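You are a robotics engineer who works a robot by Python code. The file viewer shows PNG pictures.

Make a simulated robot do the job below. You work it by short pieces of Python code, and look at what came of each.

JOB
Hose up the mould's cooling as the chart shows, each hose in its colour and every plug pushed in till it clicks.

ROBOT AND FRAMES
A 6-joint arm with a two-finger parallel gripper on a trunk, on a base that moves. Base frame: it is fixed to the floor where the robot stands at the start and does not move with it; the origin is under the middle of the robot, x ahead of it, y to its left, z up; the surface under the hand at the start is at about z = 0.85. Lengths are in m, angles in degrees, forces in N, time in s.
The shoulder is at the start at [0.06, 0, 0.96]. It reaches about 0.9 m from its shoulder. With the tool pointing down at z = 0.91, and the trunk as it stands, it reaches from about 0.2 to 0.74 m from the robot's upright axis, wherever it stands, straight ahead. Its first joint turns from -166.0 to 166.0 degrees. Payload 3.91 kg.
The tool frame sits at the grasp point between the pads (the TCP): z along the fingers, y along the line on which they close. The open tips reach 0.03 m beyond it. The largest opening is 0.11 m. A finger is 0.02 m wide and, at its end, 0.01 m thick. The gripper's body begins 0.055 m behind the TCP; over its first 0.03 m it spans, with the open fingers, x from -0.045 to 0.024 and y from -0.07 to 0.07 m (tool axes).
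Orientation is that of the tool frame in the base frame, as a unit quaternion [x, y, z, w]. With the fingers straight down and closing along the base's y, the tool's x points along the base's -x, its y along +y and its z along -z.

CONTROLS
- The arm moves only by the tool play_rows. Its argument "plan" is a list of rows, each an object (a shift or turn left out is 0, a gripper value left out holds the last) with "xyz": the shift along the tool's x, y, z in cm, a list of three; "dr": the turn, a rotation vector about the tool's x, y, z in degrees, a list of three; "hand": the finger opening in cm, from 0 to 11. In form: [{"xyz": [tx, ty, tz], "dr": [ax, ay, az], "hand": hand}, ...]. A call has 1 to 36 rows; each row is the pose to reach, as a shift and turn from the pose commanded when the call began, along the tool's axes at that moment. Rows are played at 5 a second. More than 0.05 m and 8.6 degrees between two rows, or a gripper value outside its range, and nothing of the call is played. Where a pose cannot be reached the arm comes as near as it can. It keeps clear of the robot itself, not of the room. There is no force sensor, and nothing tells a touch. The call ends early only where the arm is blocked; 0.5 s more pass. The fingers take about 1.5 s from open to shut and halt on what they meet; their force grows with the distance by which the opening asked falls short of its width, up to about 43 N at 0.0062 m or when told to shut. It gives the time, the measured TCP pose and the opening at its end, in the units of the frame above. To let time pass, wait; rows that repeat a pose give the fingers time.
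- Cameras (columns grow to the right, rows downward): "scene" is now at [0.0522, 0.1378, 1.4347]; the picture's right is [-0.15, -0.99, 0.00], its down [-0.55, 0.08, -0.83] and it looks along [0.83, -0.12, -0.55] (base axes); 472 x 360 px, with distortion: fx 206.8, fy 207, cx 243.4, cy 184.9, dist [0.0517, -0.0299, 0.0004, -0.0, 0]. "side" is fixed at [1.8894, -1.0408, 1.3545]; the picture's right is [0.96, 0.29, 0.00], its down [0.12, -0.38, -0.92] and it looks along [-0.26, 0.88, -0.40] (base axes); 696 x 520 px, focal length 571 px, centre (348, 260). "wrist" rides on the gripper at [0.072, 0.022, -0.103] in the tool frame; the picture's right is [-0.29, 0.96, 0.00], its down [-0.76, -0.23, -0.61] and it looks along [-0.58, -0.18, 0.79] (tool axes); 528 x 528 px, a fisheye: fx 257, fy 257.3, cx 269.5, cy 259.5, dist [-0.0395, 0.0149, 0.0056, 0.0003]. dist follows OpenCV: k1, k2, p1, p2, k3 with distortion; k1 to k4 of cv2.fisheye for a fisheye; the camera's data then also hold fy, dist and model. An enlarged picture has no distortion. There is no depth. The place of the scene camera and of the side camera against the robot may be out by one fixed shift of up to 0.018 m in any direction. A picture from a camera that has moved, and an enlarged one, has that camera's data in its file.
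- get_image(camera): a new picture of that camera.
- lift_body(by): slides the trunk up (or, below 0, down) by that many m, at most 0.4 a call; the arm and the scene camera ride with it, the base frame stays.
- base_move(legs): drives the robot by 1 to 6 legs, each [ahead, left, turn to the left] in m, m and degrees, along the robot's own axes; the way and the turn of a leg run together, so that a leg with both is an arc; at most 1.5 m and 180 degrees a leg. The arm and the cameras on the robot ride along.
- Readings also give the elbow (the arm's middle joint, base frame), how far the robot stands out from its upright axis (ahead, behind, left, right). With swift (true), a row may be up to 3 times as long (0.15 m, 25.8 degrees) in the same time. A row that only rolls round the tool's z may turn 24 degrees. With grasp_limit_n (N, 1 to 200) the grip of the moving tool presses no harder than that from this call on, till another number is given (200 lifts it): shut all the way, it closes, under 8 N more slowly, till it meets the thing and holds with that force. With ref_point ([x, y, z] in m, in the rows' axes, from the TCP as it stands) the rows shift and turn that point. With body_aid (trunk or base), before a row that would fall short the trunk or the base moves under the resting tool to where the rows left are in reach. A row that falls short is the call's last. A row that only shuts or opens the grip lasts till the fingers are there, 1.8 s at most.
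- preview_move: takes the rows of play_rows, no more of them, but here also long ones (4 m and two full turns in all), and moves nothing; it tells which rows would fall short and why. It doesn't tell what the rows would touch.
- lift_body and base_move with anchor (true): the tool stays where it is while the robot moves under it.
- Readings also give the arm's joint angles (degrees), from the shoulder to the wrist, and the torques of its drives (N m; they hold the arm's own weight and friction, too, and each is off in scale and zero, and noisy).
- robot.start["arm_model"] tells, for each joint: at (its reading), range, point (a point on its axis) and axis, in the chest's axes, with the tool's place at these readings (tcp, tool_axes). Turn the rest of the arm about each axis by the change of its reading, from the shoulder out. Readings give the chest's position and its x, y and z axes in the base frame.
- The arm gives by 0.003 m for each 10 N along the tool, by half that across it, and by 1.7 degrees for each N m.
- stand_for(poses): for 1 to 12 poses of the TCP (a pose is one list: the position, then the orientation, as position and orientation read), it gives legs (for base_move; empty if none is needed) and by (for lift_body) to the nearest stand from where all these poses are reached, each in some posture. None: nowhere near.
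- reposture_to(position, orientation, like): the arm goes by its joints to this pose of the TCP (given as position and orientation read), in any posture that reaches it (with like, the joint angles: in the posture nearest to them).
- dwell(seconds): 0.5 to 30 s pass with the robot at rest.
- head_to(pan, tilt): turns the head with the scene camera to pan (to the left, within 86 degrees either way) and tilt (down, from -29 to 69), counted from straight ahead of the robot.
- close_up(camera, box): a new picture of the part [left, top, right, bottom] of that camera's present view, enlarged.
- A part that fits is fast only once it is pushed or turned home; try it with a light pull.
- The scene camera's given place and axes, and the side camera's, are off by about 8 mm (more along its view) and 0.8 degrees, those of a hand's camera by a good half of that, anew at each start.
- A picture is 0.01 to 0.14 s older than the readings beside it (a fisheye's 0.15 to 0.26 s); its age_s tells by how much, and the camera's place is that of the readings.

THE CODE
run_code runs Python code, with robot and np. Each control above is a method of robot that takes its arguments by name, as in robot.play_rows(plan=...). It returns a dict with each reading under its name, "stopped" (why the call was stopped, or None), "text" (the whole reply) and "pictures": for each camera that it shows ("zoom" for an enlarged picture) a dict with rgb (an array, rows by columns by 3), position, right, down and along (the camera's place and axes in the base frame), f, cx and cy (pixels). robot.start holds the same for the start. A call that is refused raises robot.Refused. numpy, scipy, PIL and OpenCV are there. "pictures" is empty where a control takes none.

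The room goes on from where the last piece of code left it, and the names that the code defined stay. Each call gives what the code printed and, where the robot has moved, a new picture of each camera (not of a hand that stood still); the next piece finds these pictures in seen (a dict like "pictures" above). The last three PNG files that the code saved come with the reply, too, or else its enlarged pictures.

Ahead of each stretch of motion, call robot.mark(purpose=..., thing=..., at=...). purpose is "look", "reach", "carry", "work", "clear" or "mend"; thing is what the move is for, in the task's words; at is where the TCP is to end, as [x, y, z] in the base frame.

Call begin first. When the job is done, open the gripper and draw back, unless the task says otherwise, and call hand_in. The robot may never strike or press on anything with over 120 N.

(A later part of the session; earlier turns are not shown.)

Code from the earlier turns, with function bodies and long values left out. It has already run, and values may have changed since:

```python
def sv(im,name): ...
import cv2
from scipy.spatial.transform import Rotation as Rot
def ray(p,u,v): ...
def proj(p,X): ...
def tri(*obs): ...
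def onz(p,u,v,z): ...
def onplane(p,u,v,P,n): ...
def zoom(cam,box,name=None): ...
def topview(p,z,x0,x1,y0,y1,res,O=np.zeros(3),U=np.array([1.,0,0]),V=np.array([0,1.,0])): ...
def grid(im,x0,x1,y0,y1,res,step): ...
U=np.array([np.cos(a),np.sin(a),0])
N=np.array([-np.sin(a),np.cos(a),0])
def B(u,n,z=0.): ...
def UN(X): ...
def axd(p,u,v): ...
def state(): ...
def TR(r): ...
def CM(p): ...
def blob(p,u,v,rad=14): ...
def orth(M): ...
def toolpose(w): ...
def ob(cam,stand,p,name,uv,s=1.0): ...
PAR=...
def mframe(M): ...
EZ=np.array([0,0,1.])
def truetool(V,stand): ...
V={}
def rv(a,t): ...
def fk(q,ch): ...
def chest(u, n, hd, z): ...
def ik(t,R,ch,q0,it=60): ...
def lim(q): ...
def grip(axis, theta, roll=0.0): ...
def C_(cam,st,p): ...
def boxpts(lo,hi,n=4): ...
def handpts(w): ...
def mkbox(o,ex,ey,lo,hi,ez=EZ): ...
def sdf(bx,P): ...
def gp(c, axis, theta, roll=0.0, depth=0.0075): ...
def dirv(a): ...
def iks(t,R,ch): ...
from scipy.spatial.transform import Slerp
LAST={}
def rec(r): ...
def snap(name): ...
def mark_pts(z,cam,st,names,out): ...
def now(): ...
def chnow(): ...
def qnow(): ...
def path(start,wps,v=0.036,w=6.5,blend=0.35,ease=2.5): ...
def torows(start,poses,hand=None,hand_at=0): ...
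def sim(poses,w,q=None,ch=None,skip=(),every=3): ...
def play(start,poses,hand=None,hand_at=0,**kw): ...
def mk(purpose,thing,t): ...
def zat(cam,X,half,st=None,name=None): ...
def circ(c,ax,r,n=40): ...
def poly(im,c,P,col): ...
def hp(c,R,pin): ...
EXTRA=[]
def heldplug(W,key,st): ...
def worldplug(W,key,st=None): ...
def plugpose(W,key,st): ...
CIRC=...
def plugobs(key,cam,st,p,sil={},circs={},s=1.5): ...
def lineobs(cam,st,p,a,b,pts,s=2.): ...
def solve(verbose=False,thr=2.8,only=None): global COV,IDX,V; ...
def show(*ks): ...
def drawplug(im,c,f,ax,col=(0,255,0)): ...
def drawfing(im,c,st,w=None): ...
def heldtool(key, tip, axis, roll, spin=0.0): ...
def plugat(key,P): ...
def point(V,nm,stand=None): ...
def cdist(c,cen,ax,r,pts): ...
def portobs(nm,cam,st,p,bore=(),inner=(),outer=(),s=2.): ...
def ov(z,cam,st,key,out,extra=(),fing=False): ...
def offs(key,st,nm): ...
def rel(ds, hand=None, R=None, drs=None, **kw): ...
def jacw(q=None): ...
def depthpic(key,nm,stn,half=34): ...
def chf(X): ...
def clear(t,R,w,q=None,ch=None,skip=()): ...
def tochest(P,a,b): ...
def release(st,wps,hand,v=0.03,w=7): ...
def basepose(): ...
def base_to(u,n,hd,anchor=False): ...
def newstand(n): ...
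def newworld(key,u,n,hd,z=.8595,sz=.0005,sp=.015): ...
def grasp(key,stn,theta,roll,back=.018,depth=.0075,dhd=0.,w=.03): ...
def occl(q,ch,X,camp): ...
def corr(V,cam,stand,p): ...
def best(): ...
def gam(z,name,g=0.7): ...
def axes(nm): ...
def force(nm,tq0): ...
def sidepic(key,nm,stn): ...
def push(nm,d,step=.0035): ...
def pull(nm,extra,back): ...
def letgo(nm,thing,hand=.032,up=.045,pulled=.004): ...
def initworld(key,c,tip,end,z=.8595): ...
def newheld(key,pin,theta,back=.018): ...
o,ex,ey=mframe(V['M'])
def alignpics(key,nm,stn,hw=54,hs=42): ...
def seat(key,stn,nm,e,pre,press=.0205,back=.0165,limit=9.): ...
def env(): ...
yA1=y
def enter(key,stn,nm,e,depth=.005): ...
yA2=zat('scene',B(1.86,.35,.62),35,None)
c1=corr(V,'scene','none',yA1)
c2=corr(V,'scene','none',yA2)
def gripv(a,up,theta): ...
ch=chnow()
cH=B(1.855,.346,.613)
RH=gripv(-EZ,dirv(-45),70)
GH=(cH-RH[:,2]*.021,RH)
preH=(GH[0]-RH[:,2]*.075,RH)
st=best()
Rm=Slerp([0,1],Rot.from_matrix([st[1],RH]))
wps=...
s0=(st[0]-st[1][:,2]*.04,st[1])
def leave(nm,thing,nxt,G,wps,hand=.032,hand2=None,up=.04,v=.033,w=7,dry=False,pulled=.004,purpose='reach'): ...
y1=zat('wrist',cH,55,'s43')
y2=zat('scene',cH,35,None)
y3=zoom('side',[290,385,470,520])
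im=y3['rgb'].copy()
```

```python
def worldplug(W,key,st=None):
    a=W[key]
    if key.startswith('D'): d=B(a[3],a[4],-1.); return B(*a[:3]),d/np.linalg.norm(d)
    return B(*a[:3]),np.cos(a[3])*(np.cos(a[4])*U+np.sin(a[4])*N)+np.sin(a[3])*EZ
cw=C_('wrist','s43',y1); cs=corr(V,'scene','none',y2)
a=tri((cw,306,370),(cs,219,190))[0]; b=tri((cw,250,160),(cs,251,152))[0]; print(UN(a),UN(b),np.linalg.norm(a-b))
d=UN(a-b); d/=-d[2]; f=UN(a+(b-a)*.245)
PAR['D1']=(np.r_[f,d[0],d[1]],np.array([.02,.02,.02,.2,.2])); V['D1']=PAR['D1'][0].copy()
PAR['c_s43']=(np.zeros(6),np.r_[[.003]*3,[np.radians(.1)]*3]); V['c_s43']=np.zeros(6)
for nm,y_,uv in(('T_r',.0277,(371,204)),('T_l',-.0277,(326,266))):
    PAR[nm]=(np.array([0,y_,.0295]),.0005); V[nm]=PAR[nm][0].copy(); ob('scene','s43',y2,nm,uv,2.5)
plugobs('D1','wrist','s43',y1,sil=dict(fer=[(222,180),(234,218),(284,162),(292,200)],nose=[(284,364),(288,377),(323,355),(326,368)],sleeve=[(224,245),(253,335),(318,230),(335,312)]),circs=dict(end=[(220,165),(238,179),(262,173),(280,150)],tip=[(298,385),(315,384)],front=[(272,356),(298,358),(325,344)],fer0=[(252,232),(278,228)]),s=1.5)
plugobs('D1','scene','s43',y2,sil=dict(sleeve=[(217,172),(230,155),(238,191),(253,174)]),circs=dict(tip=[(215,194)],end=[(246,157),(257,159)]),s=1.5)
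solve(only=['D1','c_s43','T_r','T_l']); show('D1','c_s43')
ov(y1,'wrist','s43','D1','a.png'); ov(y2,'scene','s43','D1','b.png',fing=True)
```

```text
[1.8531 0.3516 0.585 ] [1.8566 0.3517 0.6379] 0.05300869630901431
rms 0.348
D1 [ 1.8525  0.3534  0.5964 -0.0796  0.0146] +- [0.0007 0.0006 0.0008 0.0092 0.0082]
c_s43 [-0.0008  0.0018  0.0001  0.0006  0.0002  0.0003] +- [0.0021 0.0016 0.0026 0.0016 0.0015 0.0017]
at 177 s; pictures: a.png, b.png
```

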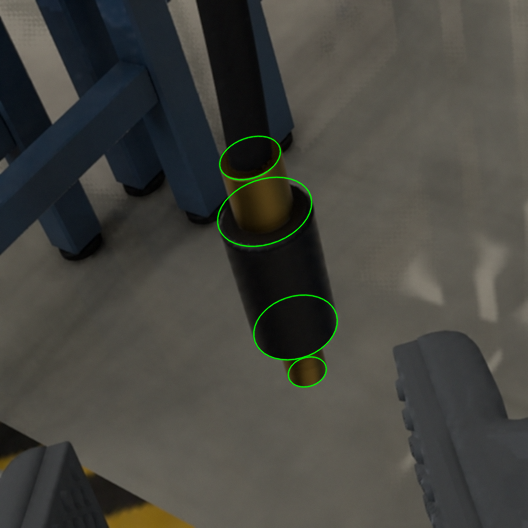

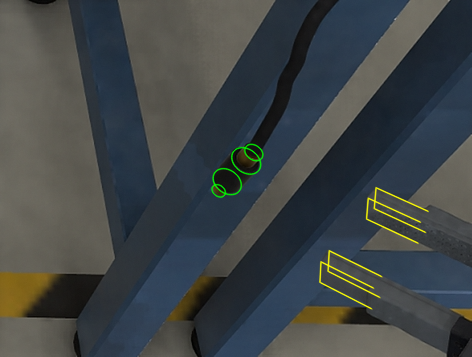

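```python
f,ax=worldplug(V,'D1'); c_=f-ax*.019; RH=gripv(ax,dirv(-45),70); pin=np.array([0,0,.0215]); G=(c_-RH@pin,RH)
st=truetool(V,'s43'); ps=path(st,[(G[0]-RH[:,2]*.035,RH),G],v=.02); sim(ps,.044,every=0)
rows=torows(st,ps); rows.append(dict(rows[-1])); rows.append(dict(rows[-1],hand=0.0))
rec(robot.play_rows(plan=rows)); print(LAST['grip_width'],UN(np.array(LAST['position'])-G[0])*1000)
newheld('H6',pin,70,back=.019); newstand('s44'); y1=zat('wrist',c_,45,'s44'); ov(y1,'wrist','s44','H6','a.png',fing=True)
P1=point(V,'p1'); st=truetool(V,'s44'); gF=heldtool('H6',P1-ey*.011,ey,0)
rt=B(1.855,.503,.904)
def pl(c,a,up): return hp(c,gripv(a,up,70),pin)
m1=pl(B(1.80,.30,.70),-EZ*.85-U*.5,dirv(-40)+EZ*.3)
m2=pl(B(1.70,.29,.86),-U*.9-EZ*.3+N*.2,EZ*.8+U*.25-N*.45)
m3=pl(B(1.68,.38,.98),dirv(135),EZ-N*.1)
m4=pl(B(1.715,.47,.975),dirv(97),EZ)
ps=path(st,[m1,m2,m3,m4,gF],v=.03,w=6.5); sim(ps,.018,every=2)
print([round(np.linalg.norm(p[0]+p[1]@pin-rt),2) for p in ps])
print(robot.preview_move(plan=torows(st,ps[:36]))['text'])
```

```text
rows 7 max joint step 2.3 limit margin 24.5 worst ((0.056, 'leg', 'hand'), 6)
0.0165 [ 0.5893  1.3752 -0.0263]
s44 tool from cam [ 1.7418 -0.7577  0.6221] reading [1.7426, -0.7573, 0.6213] dR [-0.0729  0.0932  0.1095]
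0 [1.8666 0.3371 0.6254] [55 93 73 74 78 18]  [(0.0576, 'leg', 'hand'), (0.0875, 'frame', 'hand')]
2 [1.8466 0.3168 0.654 ] [57 92 79 75 83 20]  [(0.0812, 'leg', 'hand'), (0.0898, 'frame', 'hand')]
4 [1.8219 0.2927 0.6896] [59 90 88 77 88 23]  [(0.0906, 'frame', 'hand'), (0.1139, 'leg', 'hand')]
6 [1.8047 0.2838 0.7153] [59 86 98 83 87 26]  [(0.0947, 'frame', 'hand'), (0.1121, 'table', 'hand')]
8 [1.7916 0.2833 0.7355] [ 58  81 109  93  83  28]  [(0.096, 'frame', 'hand'), (0.0977, 'table', 'hand')]
10 [1.7786 0.2827 0.7558] [ 55  76 118 105  80  32]  [(0.0858, 'table', 'hand'), (0.099, 'frame', 'hand')]
12 [1.7656 0.2822 0.776 ] [ 50  70 127 118  77  38]  [(0.0779, 'table', 'hand'), (0.0996, 'frame', 'hand')]
14 [1.7525 0.2817 0.7963] [ 42  61 135 131  73  47]  [(0.0745, 'table', 'hand'), (0.0975, 'frame', 'hand')]
16 [1.7395 0.2812 0.8165] [ 32  50 139 144  63  61]  [(0.0739, 'table', 'hand'), (0.0972, 'frame', 'hand')]
18 [1.7265 0.2807 0.8367] [ 22  37 141 154  45  75]  [(0.0749, 'table', 'hand'), (0.1002, 'frame', 'hand')]
20 [1.7135 0.2805 0.8571] [ 14  24 139 158  22  91]  [(0.0771, 'table', 'hand'), (0.1065, 'frame', 'hand')]
22 [1.703  0.2871 0.8806] [  9  16 133  94   4 169]  [(0.0743, 'table', 'hand'), (0.1103, 'frame', 'hand')]
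24 [1.696  0.3033 0.9086] [  7  13 126  14  17 262]  [(0.07, 'table', 'hand'), (0.1135, 'frame', 'hand')]
26 [1.6917 0.3273 0.9402] [  8  12 117  14  31 274]  [(0.0779, 'table', 'hand'), (0.124, 'frame', 'hand')]
28 [1.6878 0.3521 0.9719] [  8  13 109  16  42 285]  [(0.0967, 'table', 'hand'), (0.1413, 'frame', 'hand')]
30 [1.6885 0.3784 0.9931] [  9  15 102  17  48 297]  [(0.1121, 'table', 'hand'), (0.1244, 'mtop', 'hand')]
32 [1.696  0.407  0.9983] [  9  18  96  15  49 311]  [(0.105, 'mould', 'hand'), (0.1072, 'mtop', 'hand')]
34 [1.7065 0.4365 0.9967] [  8  22  92  11  48 326]  [(0.0785, 'mould', 'hand'), (0.0823, 'mtop', 'hand')]
36 [1.7176 0.4676 0.9939] [  7  26  86   7  48 342]  [(0.0513, 'mould', 'hand'), (0.0581, 'mtop', 'hand')]
38 [1.725  0.4888 0.9887] [  7  30  82   5  48 347]  [(0.0316, 'mould', 'hand'), (0.0402, 'mtop', 'hand')]
rows 39 max joint step 78.0 limit margin -175.1 worst ((0.0316, 'mould', 'hand'), 38)
[np.float64(0.32), np.float64(0.32), np.float64(0.31), np.float64(0.3), np.float64(0.29), np.float64(0.29), np.float64(0.28), np.float64(0.28), np.float64(0.27), np.float64(0.27), np.float64(0.27), np.float64(0.26), np.float64(0.26), np.float64(0.26), np.float64(0.26), np.float64(0.26), np.float64(0.26), np.float64(0.26), np.float64(0.26), np.float64(0.26), np.float64(0.26), np.float64(0.26), np.float64(0.26), np.float64(0.25), np.float64(0.25), np.float64(0.24), np.float64(0.24), np.float64(0.23), np.float64(0.23), np.float64(0.22), np.float64(0.22), np.float64(0.21), np.float64(0.2), np.float64(0.19), np.float64(0.18), np.float64(0.17), np.float64(0.16), np.float64(0.15), np.float64(0.15)]
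would fall short: row 23, 24, 25, 26, 27, 28, 29, 30, 31, 32 (row 23: the arm can't take that pose from this posture; short by 0.004 m and 2.0 degrees; another posture of the arm reaches the last pose; with body_aid the robot looks for a place from which the rows are in reach)
at 179 s; pictures: scene, wrist, side, a.png
```

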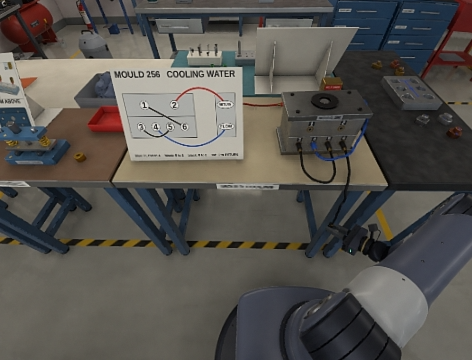

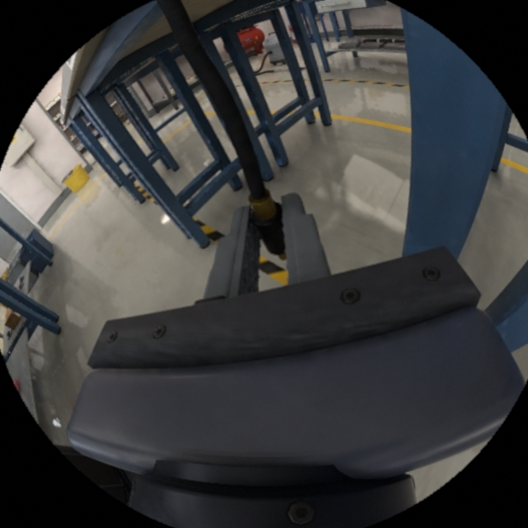

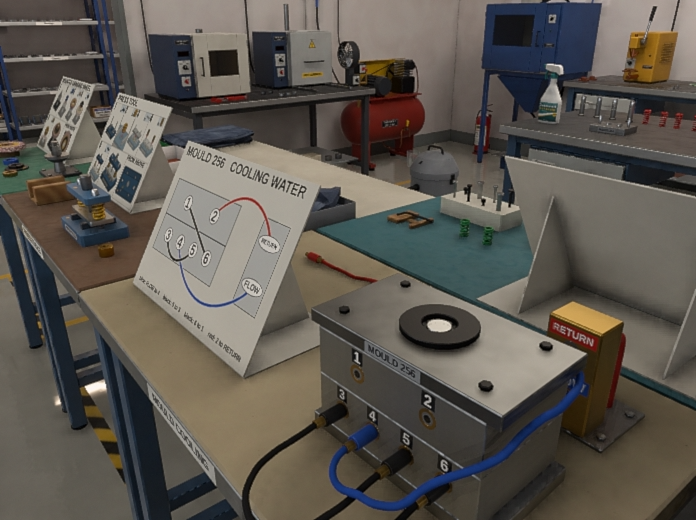

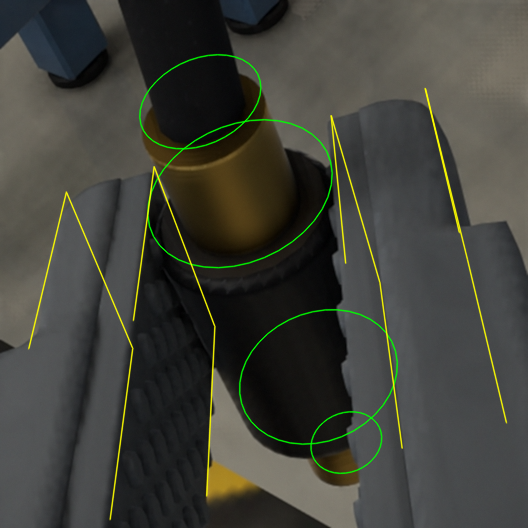

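```python
FLIP=rv(EZ,np.pi); G2=(G[0],G[1]@FLIP)
def newheldF(key,pin,theta,back=.018):
    th=np.radians(90+theta); a=np.array([-np.cos(th),0,np.sin(th)]); PAR[key]=(np.r_[pin+a*back,th,0.],np.array([.003,.0004,.003,.06,.012])); V[key]=PAR[key][0].copy()
newheldF('H6',pin,70,back=.019); print(plugat('H6',G2))
def pl(c,a,up): return hp(c,gripv(a,up,70)@FLIP,pin)
m1=pl(B(1.85,.28,.73),-EZ*.75+dirv(-75)*.65,dirv(-65)*.75+EZ*.65)
m2=pl(B(1.81,.26,.93),dirv(-125),EZ)
m3=pl(B(1.71,.34,1.0),dirv(-190),EZ)
m4=pl(B(1.71,.46,.98),dirv(-255),EZ+U*.15)
gF=heldtool('H6',P1-ey*.011,ey,180+12)
q0=qnow(); q0[5]-=180
ps=path(G2,[m1,m2,m3,m4,gF],v=.036,w=8); sim(ps,.018,q=q0,every=2)
print([round(float(np.linalg.norm(p[0]+p[1]@pin-rt)),2) for p in ps])
```

```text
(array([1.8514, 0.3536, 0.5825]), array([1.8558, 0.3528, 0.6379]), array([-0.0794,  0.0145, -0.9967]))
0 [1.8683 0.3365 0.6254] [  55   92   74   75   76 -163]  [(0.0584, 'leg', 'hand'), (0.0863, 'frame', 'hand')]
2 [1.8649 0.3195 0.6572] [  55   81   88   77   63 -162]  [(0.0758, 'leg', 'hand'), (0.0836, 'frame', 'hand')]
4 [1.8606 0.2976 0.6983] [  53   67  102   80   48 -157]  [(0.0915, 'frame', 'hand'), (0.0932, 'table', 'hand')]
6 [1.8554 0.2792 0.74  ] [  49   54  111   76   34 -142]  [(0.0946, 'table', 'hand'), (0.1066, 'frame', 'hand')]
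8 [1.8481 0.2704 0.7831] [  43   42  115   54   27 -103]  [(0.094, 'table', 'hand'), (0.1219, 'frame', 'hand')]
10 [1.8392 0.2689 0.8275] [ 37  34 113  24  33 -56]  [(0.0969, 'table', 'hand'), (0.1307, 'frame', 'hand')]
12 [1.8301 0.2678 0.872 ] [ 32  28 108   9  48 -26]  [(0.1094, 'table', 'hand'), (0.1372, 'frame', 'hand')]
14 [1.8199 0.2683 0.9143] [ 29  26 101   4  64  -6]  [(0.116, 'table', 'hand'), (0.1531, 'frame', 'hand')]
16 [1.8049 0.275  0.9475] [27 25 97  5 75  9]  [(0.1233, 'table', 'hand'), (0.1656, 'frame', 'hand')]
18 [1.7849 0.2881 0.9711] [25 24 94  9 80 25]  [(0.1262, 'table', 'hand'), (0.1705, 'mtop', 'hand')]
20 [1.7614 0.3056 0.9883] [24 22 94 14 79 41]  [(0.127, 'table', 'hand'), (0.1607, 'mtop', 'hand')]
22 [1.7391 0.3239 1.0041] [21 19 94 18 77 58]  [(0.132, 'table', 'hand'), (0.152, 'mtop', 'hand')]
24 [1.724  0.3453 1.013 ] [19 19 93 21 73 75]  [(0.1342, 'table', 'hand'), (0.1396, 'mtop', 'hand')]
26 [1.7169 0.3702 1.0143] [17 19 92 23 69 91]  [(0.121, 'mtop', 'hand'), (0.1304, 'mould', 'hand')]
28 [1.7159 0.3977 1.0098] [ 16  22  90  23  64 108]  [(0.1017, 'mtop', 'hand'), (0.1116, 'mould', 'hand')]
30 [1.7153 0.4255 1.005 ] [ 14  24  88  22  59 125]  [(0.0858, 'mtop', 'hand'), (0.0889, 'mould', 'hand')]
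32 [1.7159 0.4541 0.9995] [ 12  27  85  20  56 143]  [(0.063, 'mould', 'hand'), (0.0677, 'mtop', 'hand')]
34 [1.7275 0.4849 0.9896] [ 13  31  81  20  53 155]  [(0.0353, 'mould', 'hand'), (0.0436, 'mtop', 'hand')]
35 [1.7292 0.489  0.9883] [ 13  32  80  20  53 156]  [(0.0316, 'mould', 'hand'), (0.0398, 'mtop', 'hand')]
rows 36 max joint step 25.2 limit margin 9.1 worst ((0.0316, 'mould', 'hand'), 35)
[0.32, 0.32, 0.31, 0.3, 0.29, 0.29, 0.28, 0.27, 0.27, 0.26, 0.25, 0.25, 0.24, 0.24, 0.24, 0.24, 0.24, 0.24, 0.24, 0.23, 0.23, 0.23, 0.23, 0.23, 0.23, 0.22, 0.21, 0.21, 0.2, 0.19, 0.18, 0.17, 0.17, 0.16, 0.15, 0.15]
at 179 s; pictures: none, as the robot has not moved
```

```python
mk('mend','black plug hanging from port 6',G2[0])
rows=[{'hand':4.4},{'xyz':[0,0,-1.2]},{'xyz':[0,0,-3.0]},{'xyz':[0,0,-4.2]}]
for a in[12,34,57,80,103,126,149,168,179.8]: rows.append({'xyz':[0,0,-4.2],'dr':[0,0,-a]})
print(robot.preview_move(plan=rows)['text'])
r=rec(robot.play_rows(plan=rows)); print(qnow(),LAST['time_s'])
newstand('s45'); y1=zat('wrist',c_,55,'s45'); ov(y1,'wrist','s45','D1','a.png')
```

```text
every row is in reach
[  60.6   92.    71.5   68.7   79.6 -161.4] 182.8
s45 tool from cam [ 1.7492 -0.7969  0.6325] reading [1.751, -0.7988, 0.6329] dR [-0.1307 -0.0469  0.0423]
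at 183 s; pictures: scene, wrist, side, a.png
```

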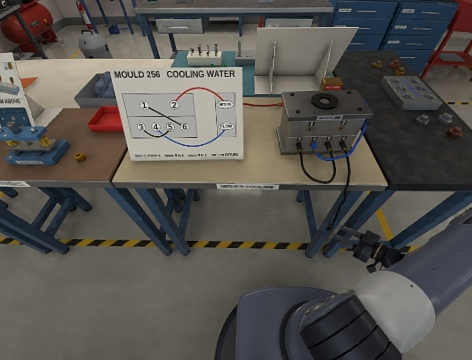

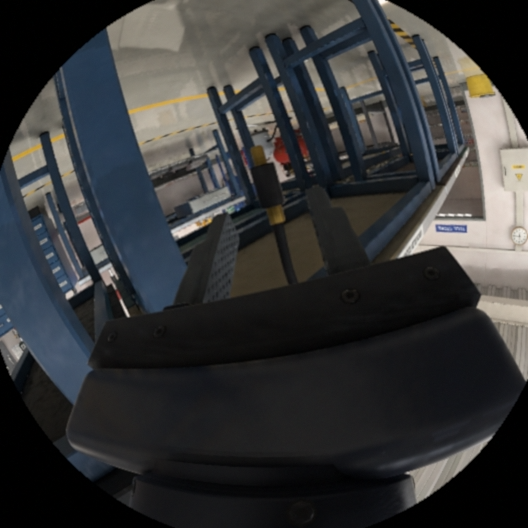

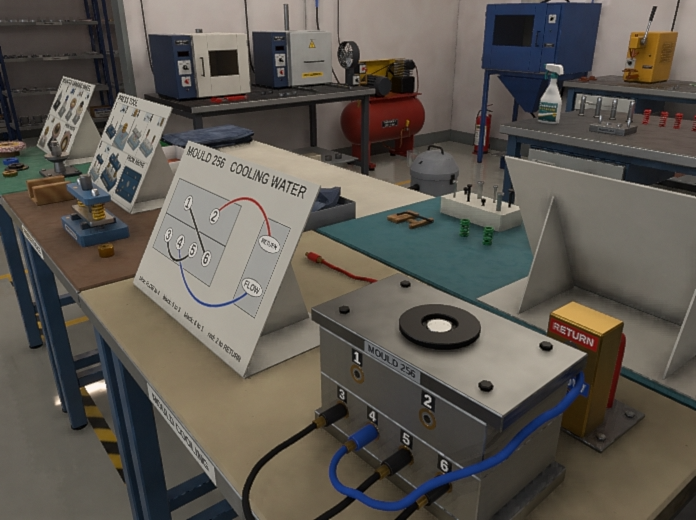

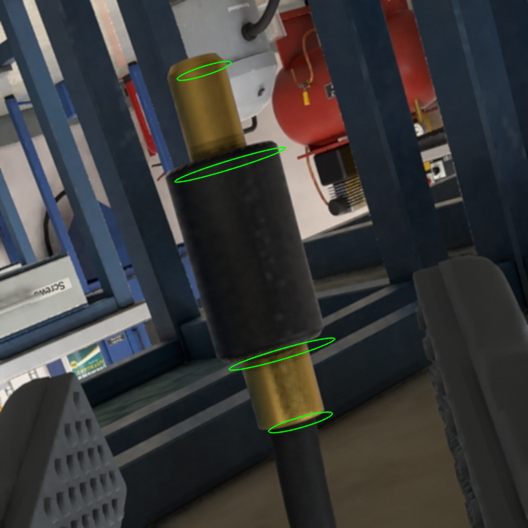

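```python
PAR['D2']=(V['D1'].copy(),np.array([.002,.002,.002,.02,.02])); V['D2']=V['D1'].copy()
plugobs('D2','wrist','s45',y1,sil=dict(nose=[(170,85),(187,150),(228,75),(243,138)],sleeve=[(176,190),(215,345),(285,165),(320,320)],fer=[(246,380),(257,420),(309,355),(320,405)]),circs=dict(tip=[(195,57)],end=[(290,424)]),s=2)
solve(only=['D2']); show('D2')
f,ax=worldplug(V,'D2'); c_=f-ax*.019; R2=gripv(ax,dirv(-45),70)@FLIP; G2=(c_-R2@pin,R2)
st=truetool(V,'s45'); ps=path(st,[G2],v=.02); rows=torows(st,ps); rows.append(dict(rows[-1])); rows.append(dict(rows[-1],hand=0.0))
rec(robot.play_rows(plan=rows)); print(LAST['grip_width'],qnow())
newstand('s46'); y1=zat('wrist',c_,50,'s46'); ov(y1,'wrist','s46','H6','c.png',fing=True)
if abs(LAST['grip_width']-.0165)<.001:
    st=truetool(V,'s46'); ps=path(st,[m1,m2,m3,m4,gF],v=.036,w=8.2); sim(ps,.018,every=0)
    pv=robot.preview_move(plan=torows(st,ps))['text']; print(len(ps),pv)
```

```text
rms 0.929
   D2 wrist s45 [ 0.9  1.4  0.2 -0.5 -3.  -0.5  1.3 -0.8 -0.1 -0.1  0.2 -0.8 -0.5  0.4]
D2 [ 1.8534  0.3538  0.5951 -0.0832  0.0084] +- [0.0008 0.001  0.0003 0.0131 0.0159]
0.0165 [  55.2   93.6   71.6   73.9   77.4 -161.9]
s46 tool from cam [ 1.7419 -0.7573  0.6206] reading [1.7436, -0.7578, 0.6204] dR [-0.0037 -0.0659 -0.1716]
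rows 35 max joint step 25.5 limit margin 9.9 worst ((0.0316, 'mould', 'hand'), 34)
35 would fall short: row 29, 30, 31, 32, 33, 34, 35 (row 29: joint 6 at its end (1 is at the shoulder); short by 0.004 m and 107.0 degrees; another posture of the arm reaches the last pose; with body_aid the robot looks for a place from which the rows are in reach)
at 185 s; pictures: scene, wrist, side, c.png
```

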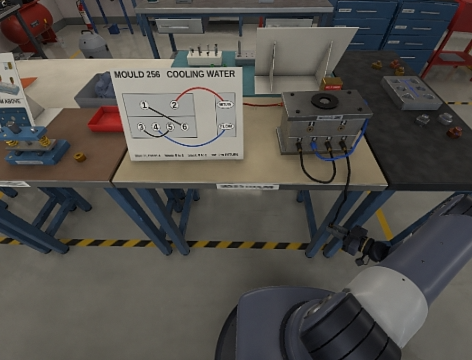

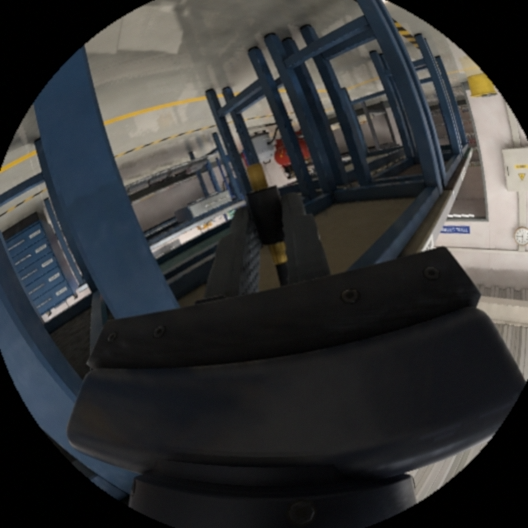

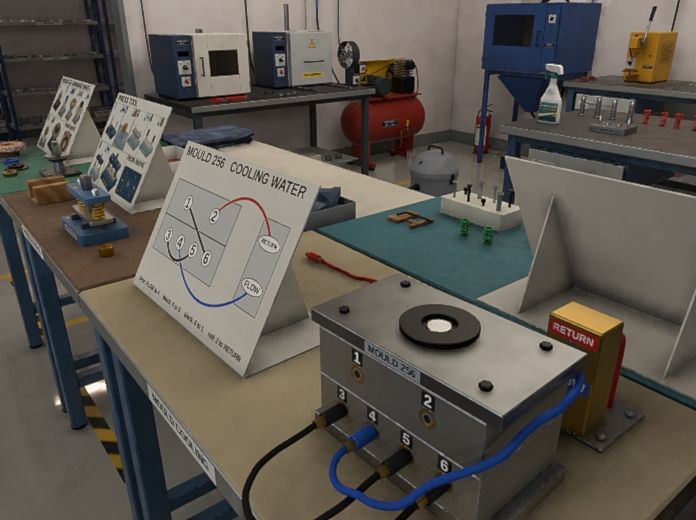

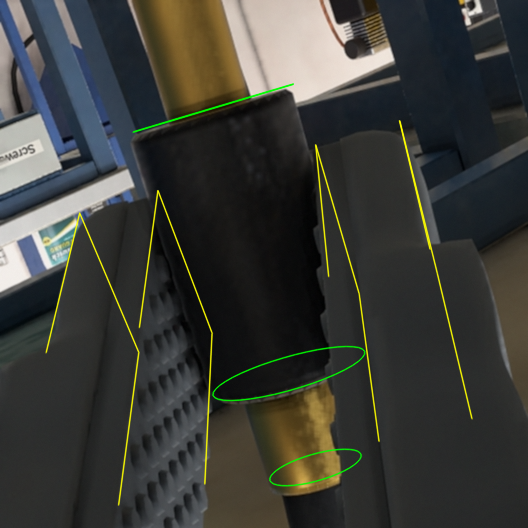

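```python
def torows(start,poses,hand=None,hand_at=0):
    rows=[]; prev=np.zeros(3)
    for i,(t,R) in enumerate(poses):
        r=Rot.from_matrix(start[1].T@R).as_rotvec(); n=np.linalg.norm(r)
        if n>1e-6:
            alt=r*(1-2*np.pi/n)
            if np.linalg.norm(alt-prev)<np.linalg.norm(r-prev): r=alt
        prev=r
        row={'xyz':[float(x) for x in start[1].T@(t-start[0])*100],'dr':[float(x) for x in np.degrees(r)]}
        if hand is not None and i>=hand_at: row['hand']=float(hand*100)
        rows.append(row)
    return rows
rows=torows(st,ps); print([round(np.linalg.norm(r['dr'])) for r in rows])
print(robot.preview_move(plan=rows)['text'])
```

```text
[2, 7, 14, 22, 31, 39, 46, 54, 61, 69, 76, 84, 91, 99, 106, 112, 118, 123, 128, 133, 138, 143, 149, 154, 160, 166, 172, 179, 185, 191, 197, 204, 210, 214, 215]
every row is in reach
at 185 s; pictures: scene, wrist, side
```

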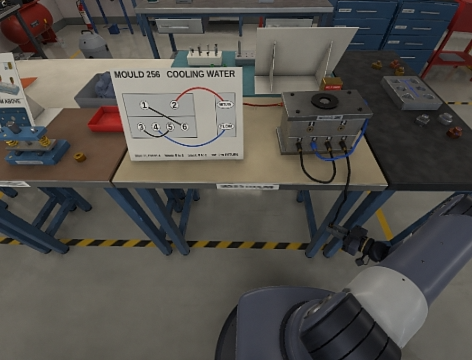

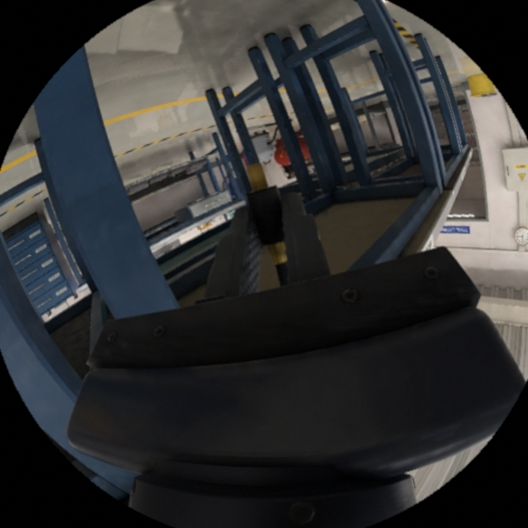

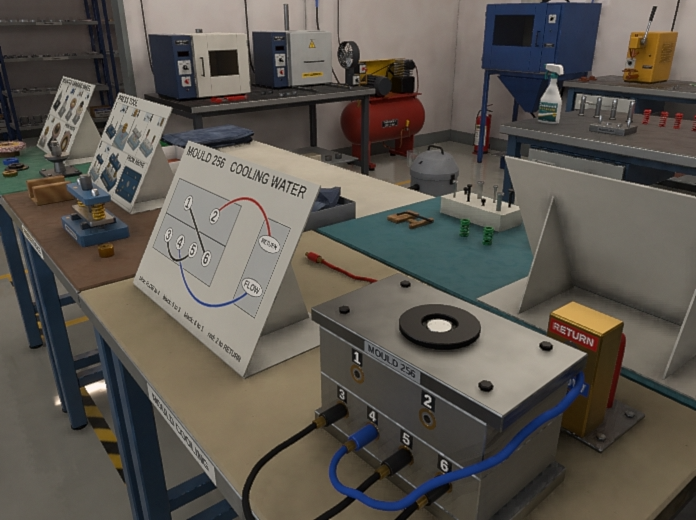

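```python
print(len(ps), now())
mk('carry','black plug to port 1',gF[0])
r=play(st,ps)
print(r['stopped'] if isinstance(r,dict) else r)
y1,y2=alignpics('H6','p1','s47')
print(now(), LAST['joint torques'])
```

```text
35 (array([ 1.7419, -0.7573,  0.6206]), array([[ 0.0038, -0.9799, -0.1995],
       [-0.2863, -0.1922,  0.9387],
       [-0.9581,  0.0536, -0.2812]]))
t 192.2 at [1.7278 0.4885 0.9863] err mm [-1.3899 -0.4675 -2.009 ] deg [-0.14 -0.07 -0.11] grip 0.0165 q [ 12.7  31.6  80.4  20.3  53.2 156.3]
None
s47 tool from cam [ 1.7076 -0.5552  0.9863] reading [1.711, -0.5542, 0.986] dR [0.1334 0.1475 0.1158]
port in side pic [504.8284 178.2677]
(array([ 1.7076, -0.5552,  0.9863]), array([[ 0.5576,  0.83  ,  0.0148],
       [ 0.7607, -0.518 ,  0.391 ],
       [ 0.3322, -0.2068, -0.9203]])) [0.67, -14.07, -0.05, -6.55, 0.27, -0.24, -0.09]
at 192 s; pictures: scene, wrist, side, a.png, b.png
```

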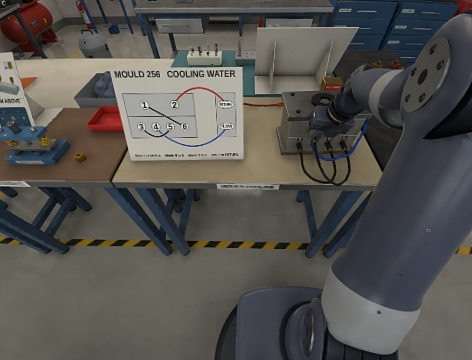

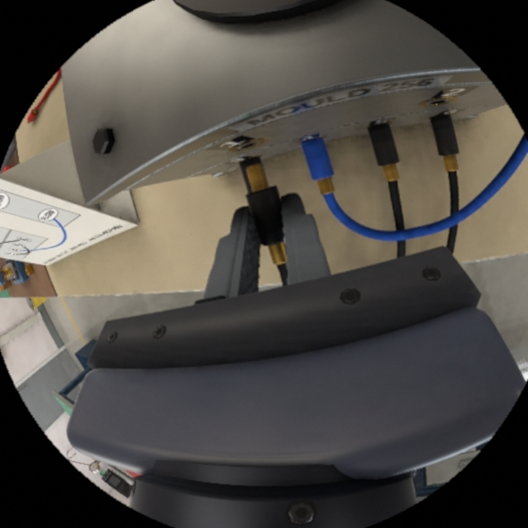

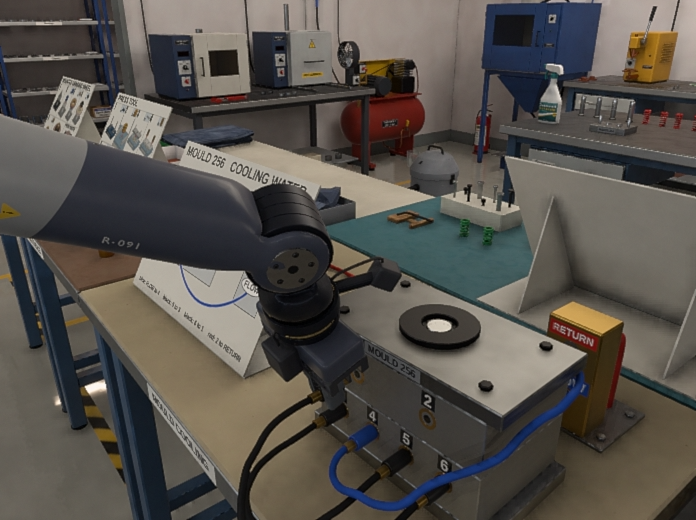

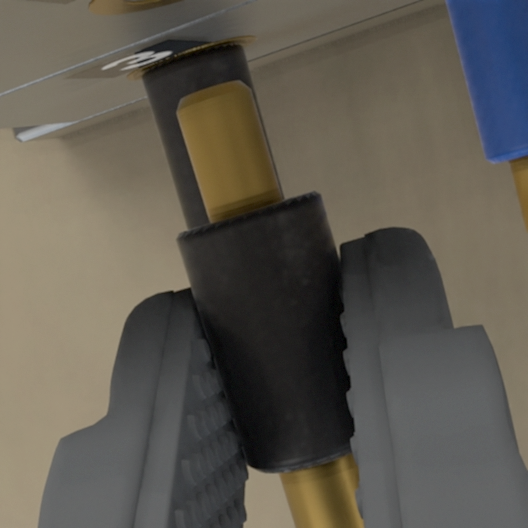

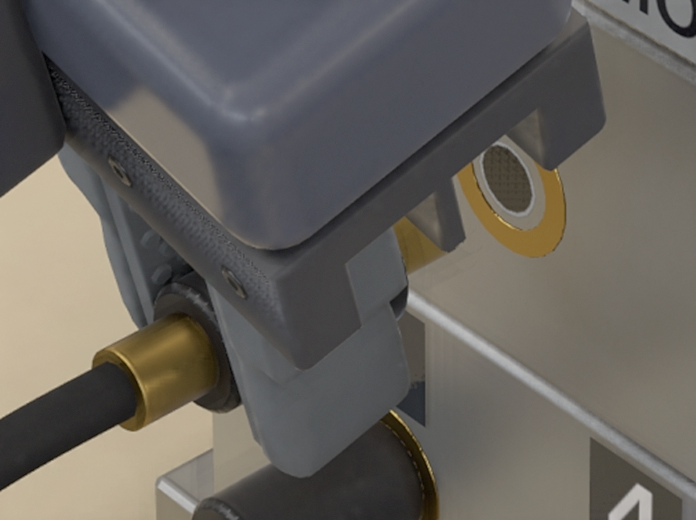

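```python
import inspect
ov(y1,'wrist','s47','H6','a.png',extra=['p1','p3'])
ov(y2,'side','s47','H6','b.png',extra=['p1','p3'])
y3=zat('wrist',P1-ey*.006,32,'s47'); gam(y3,'c.png')
print(V['H6'],PAR['H6'])
```

```text
[0.0179 0.     0.028  2.7925 0.    ] (array([0.0179, 0.    , 0.028 , 2.7925, 0.    ]), array([0.003 , 0.0004, 0.003 , 0.06  , 0.012 ]))
at 192 s; pictures: a.png, b.png, c.png
```

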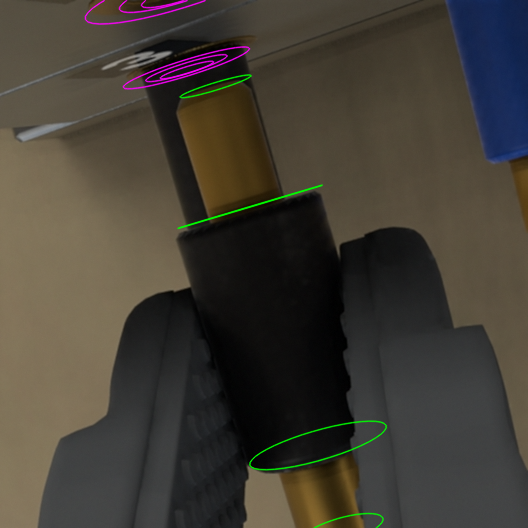

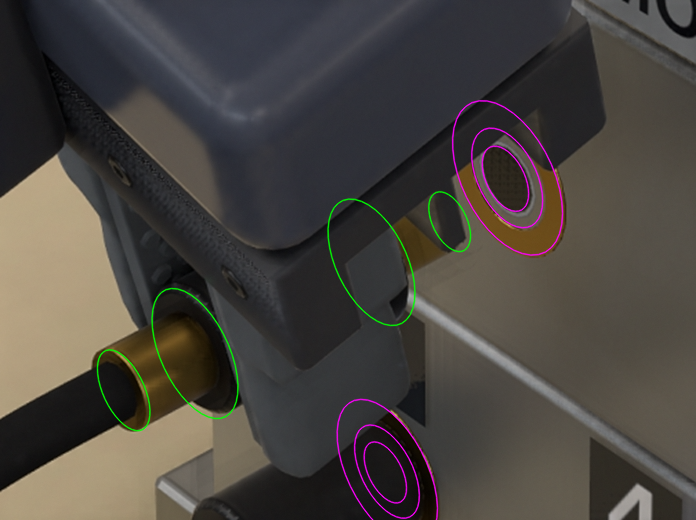

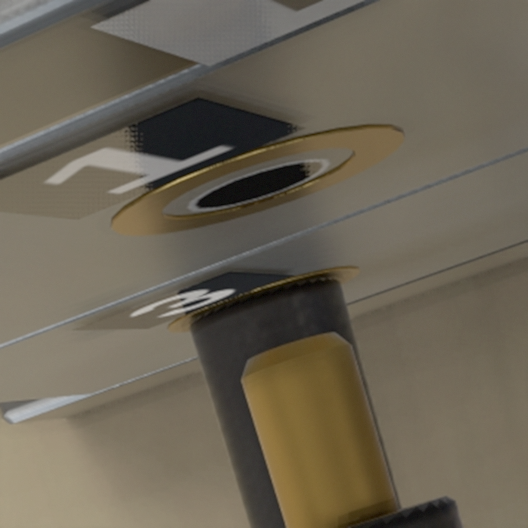

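```python
plugobs('H6','wrist','s47',y1,sil={'nose':[(180,122),(205,208),(254,100),(281,190)],'sleeve':[(180,245),(190,285),(323,208),(335,248)],'fer':[(283,478),(296,522)]},circs={'front':[(179,235),(318,193)]})
plugobs('H6','wrist','s47',y3,sil={'nose':[(244,387),(281,515),(354,355),(396,503)]})
portobs('p1','wrist','s47',y3,bore=[(196,205),(308,170)],inner=[(164,212),(355,154)],outer=[(111,222),(404,133),(150,232),(350,124)])
plugobs('H6','side','s47',y2,sil={'fer':[(130,334),(168,316),(160,420),(205,394)],'nose':[(420,268),(440,256)]},circs={'end':[(93,364),(104,349),(137,431),(149,410)]})
portobs('p1','side','s47',y2,bore=[(483,165),(505,208),(520,211),(531,195),(520,163)],outer=[(566,218),(540,257),(500,240),(560,180)])
solve(only=['H6','w_s47'])
show('H6'); e=offs('H6','s47','p1')
ov(y1,'wrist','s47','H6','a.png',extra=['p1']); ov(y2,'side','s47','H6','b.png',extra=['p1']); ov(y3,'wrist','s47','H6','c.png',extra=['p1'])
```

```text
rms 1.394
   H6 wrist s47 [0.7 3.  1.8 0.3]
H6 [ 0.0182 -0.0002  0.0258  2.7678 -0.0257] +- [0.0003 0.0001 0.0007 0.0096 0.004 ]
nose - port: right, in, up (mm) [ -2.26 -10.89  -3.4 ] +- [0.21 0.24 0.35] axis right/up (deg) [-1.59 -1.23] +- [0.33 0.49]
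at 192 s; pictures: a.png, b.png, c.png
```

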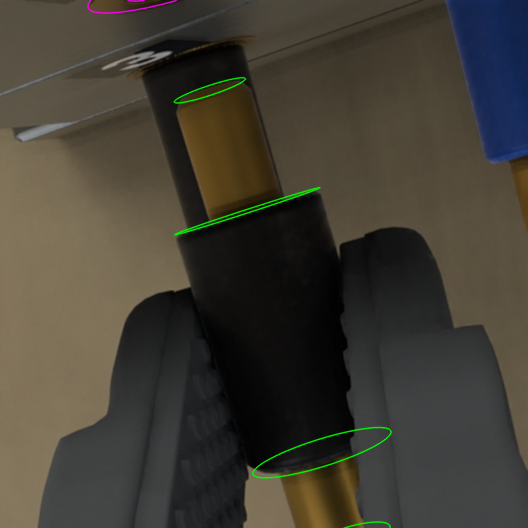

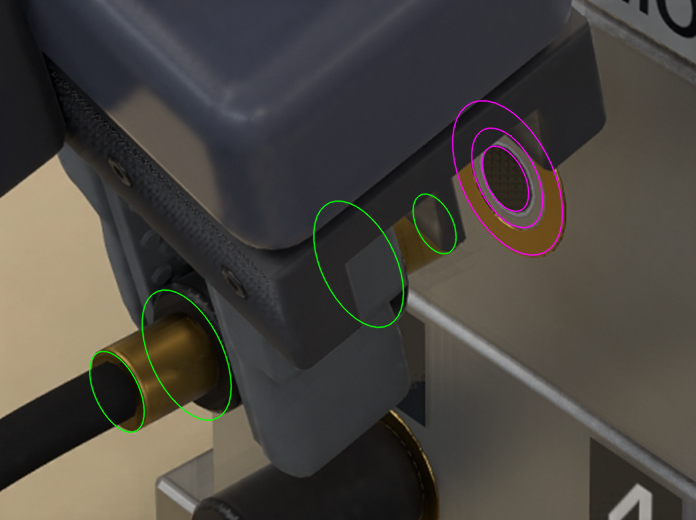

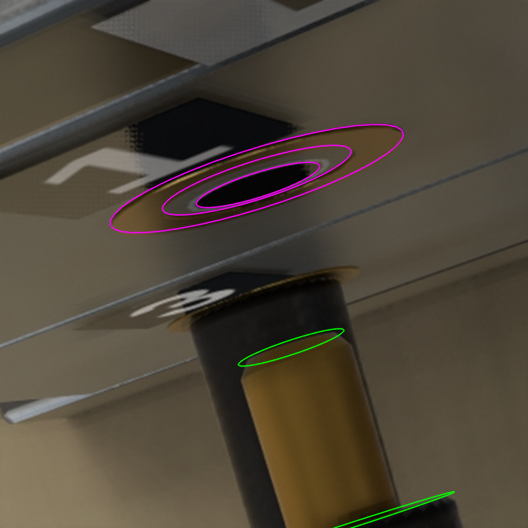

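```python
def crop(z,x0,y0,x1,y1,k,name,g=0.6,drawfn=None):
    im=np.clip((z['rgb']/255.)**g*255,0,255).astype(np.uint8)
    if drawfn: drawfn(im)
    im=cv2.resize(im[y0:y1,x0:x1],None,fx=k,fy=k,interpolation=cv2.INTER_CUBIC)
    for x in range((x0//20+1)*20,x1,20):
        cv2.line(im,(int((x-x0+.5)*k),0),(int((x-x0+.5)*k),8),(255,0,0),1); cv2.putText(im,str(x),(int((x-x0)*k)-10,20),0,.35,(255,0,0),1)
    for y in range((y0//20+1)*20,y1,20):
        cv2.line(im,(0,int((y-y0+.5)*k)),(8,int((y-y0+.5)*k)),(255,0,0),1); cv2.putText(im,str(y),(10,int((y-y0)*k)+4),0,.35,(255,0,0),1)
        for x in range((x0//20+1)*20,x1,20): cv2.circle(im,(int((x-x0+.5)*k),int((y-y0+.5)*k)),1,(255,0,0),-1)
    sv(im,name)
crop(y2,70,260,270,450,4,'a.png'); crop(y2,370,130,580,330,4,'b.png')
```

```text
at 192 s; pictures: a.png, b.png
```

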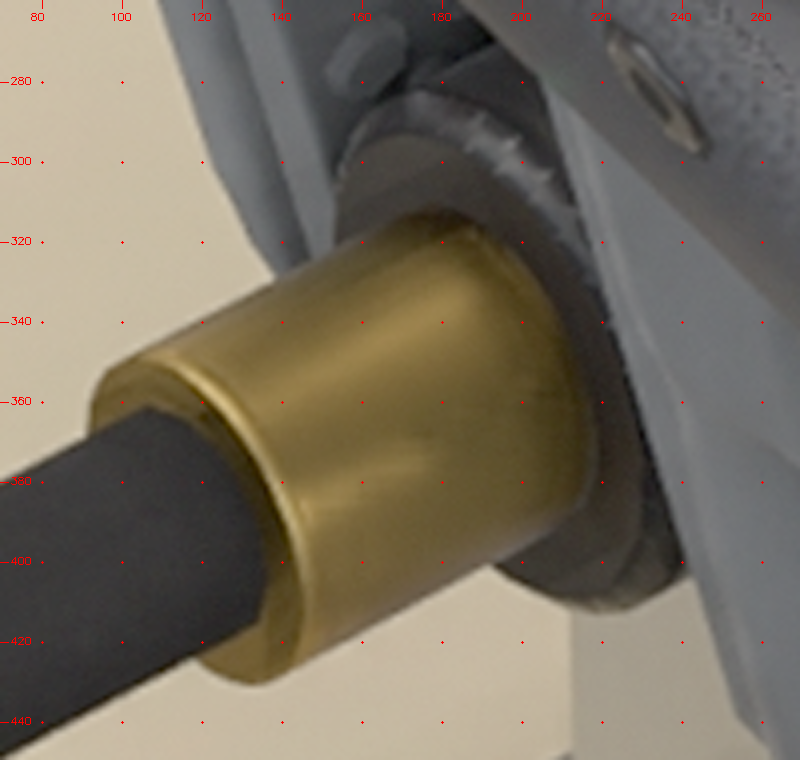

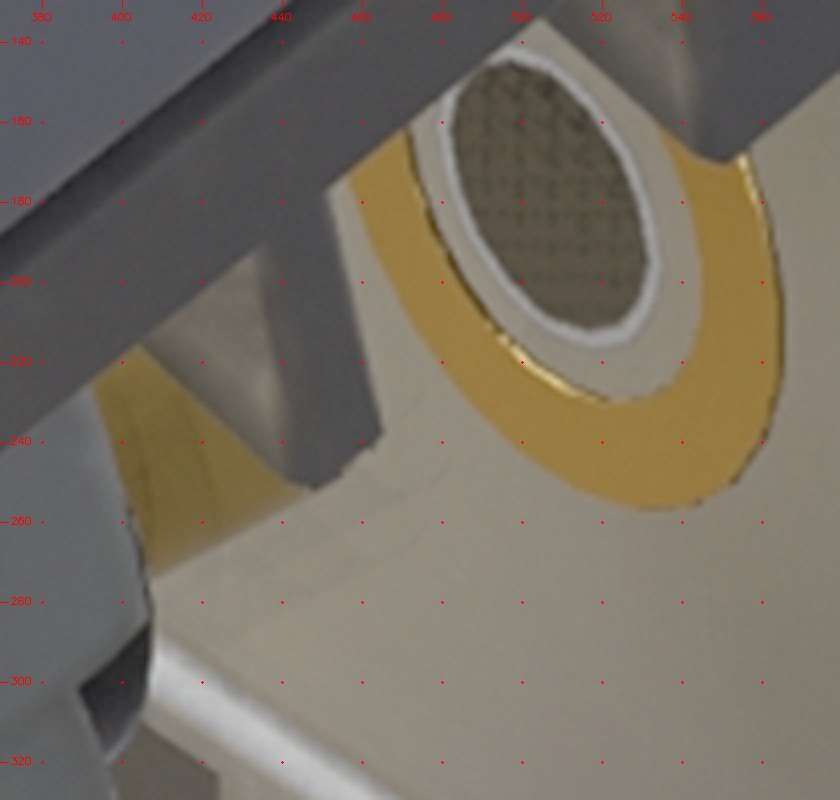

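```python
print([n for n,_ in EXTRA[-6:]], CIRC.keys(), V['len'],V['rad'])
EXTRA[:]=[x for x in EXTRA if x[0] not in('H6 side s47',)]
plugobs('H6','side','s47',y2,sil={'fer':[(120,340),(160,319),(160,416.5),(200,396.5)],'nose':[(410,273),(440,255.5)]},circs={'end':[(92.5,364),(105,349),(134,431),(146,408),(138,378)],'fer0':[(180,312),(200,326),(215,356),(218,372)],'front':[(408,285),(405,305),(398,317)]})
solve(only=['H6','w_s47'])
show('H6'); e=offs('H6','s47','p1')
ov(y1,'wrist','s47','H6','a.png',extra=['p1']); ov(y2,'side','s47','H6','b.png',extra=['p1'])
```

```text
['D2 wrist s45', 'H6 wrist s47', 'H6 wrist s47', 'p1 ring wrist s47', 'H6 side s47', 'p1 ring side s47'] dict_keys(['tip', 'nose0', 'front', 'rear', 'fer0', 'end']) [ 0.0139 -0.03   -0.0416] [0.0043 0.0089 0.0055]
rms 1.326
   H6 wrist s47 [ 0.2  1.6  1.4  1.4 -1.5  0.4 -1.9 -1.7 -0.1  0.6 -1.7 -3. ]
   H6 wrist s47 [0.7 3.  1.6 0.1]
   p1 ring wrist s47 [-0.   2.8  0.1 -2.4  0.9 -0.6 -0.  -1. ]
H6 [ 0.0186 -0.0001  0.0254  2.7667 -0.0257] +- [0.0003 0.0001 0.0007 0.0086 0.0036]
nose - port: right, in, up (mm) [ -2.15 -10.59  -3.19] +- [0.21 0.22 0.35] axis right/up (deg) [-1.62 -1.29] +- [0.29 0.44]
at 192 s; pictures: a.png, b.png
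```

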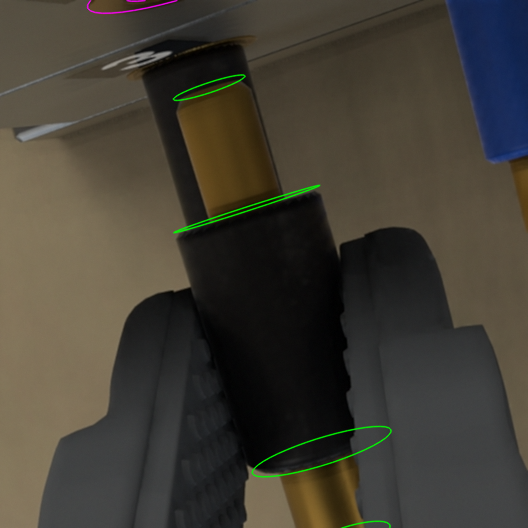

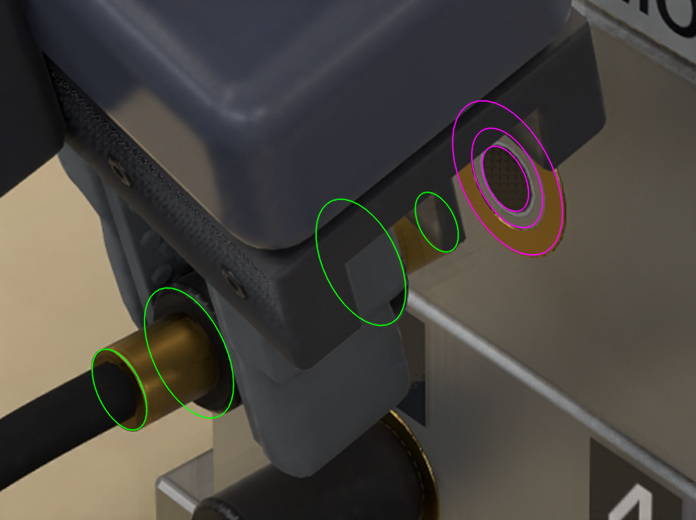

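```python
t_,R_=truetool(V,'s47'); fin=(t_+ey*(.0106+.0137)-e[0]*ex-e[2]*EZ,R_)
print(clear(fin[0],fin[1],.0165,qnow(),chnow(),())[:5])
```

```text
[(0.0067, 'mould', 'hand'), (0.0152, 'mtop', 'hand'), (0.0305, 'ring', 'hand')]
at 192 s; pictures: none, as the robot has not moved
```

```python
tq0=seat('H6','s47','p1',e,'s48',press=.021,back=.017)
```

```text
t 193.6 cam [1.7289 0.5    0.9889] tcp [1.7303 0.5024 0.9888] grip 0.0165 tq [-0.39, -13.69, -0.09, -9.31, 0.71, -1.79, -0.06]
force right,in,up [-0.2  9.3 -0.9]
s48a tool from cam [ 1.7148 -0.5463  0.9889] reading [1.7173, -0.5451, 0.9888] dR [ 0.2014 -0.0008  0.0741]
sleeve front - port by readings (mm) [  2.1 -12.6   3.6] axis right/up [ 0.  -0.3]
not freely in; stop here
at 194 s; pictures: scene, wrist, side, a.png, b.png
```

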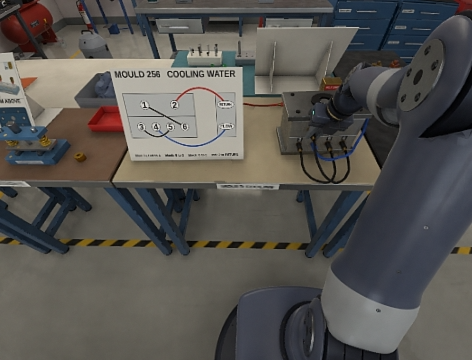

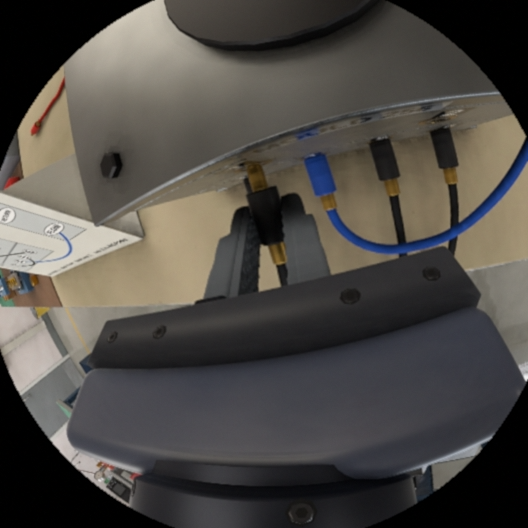

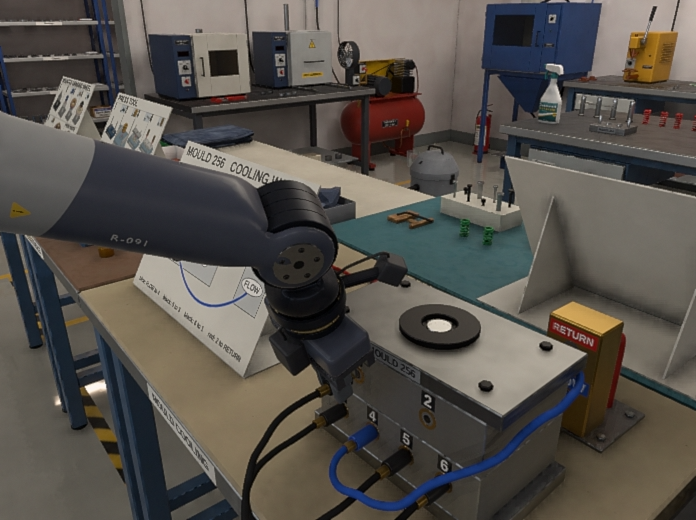

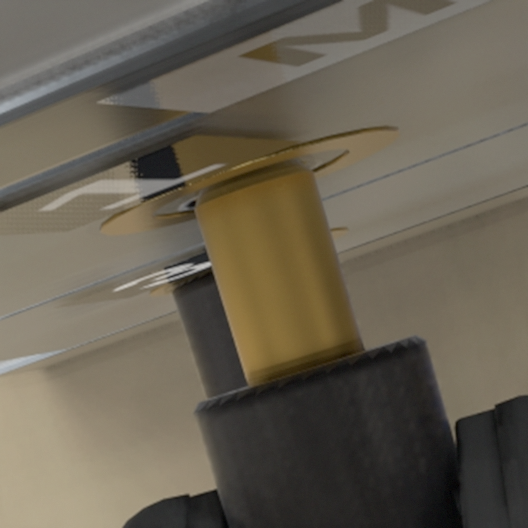

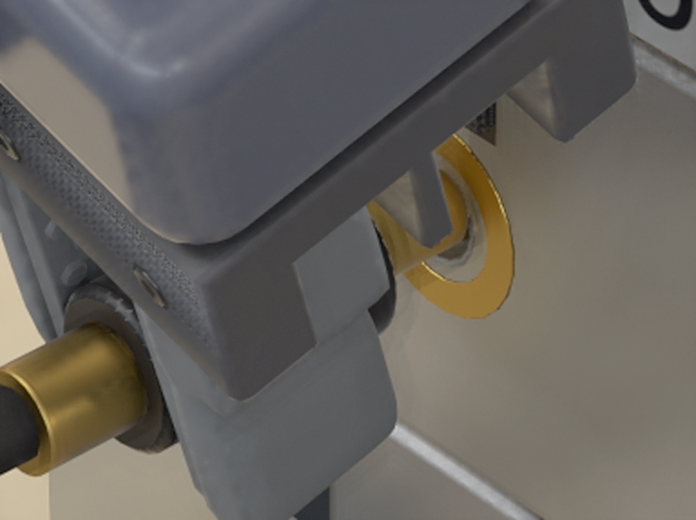

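```python
z1=zat('wrist',P1-ey*.012,40,'s48a'); z2=zat('side',P1-ey*.02,40,'s48a')
ov(z1,'wrist','s48a','H6','a.png',extra=['p1']); crop(z2,350,100,570,320,4,'b.png'); crop(z2,30,250,250,470,4,'c.png')
```

```text
at 194 s; pictures: a.png, b.png, c.png
```

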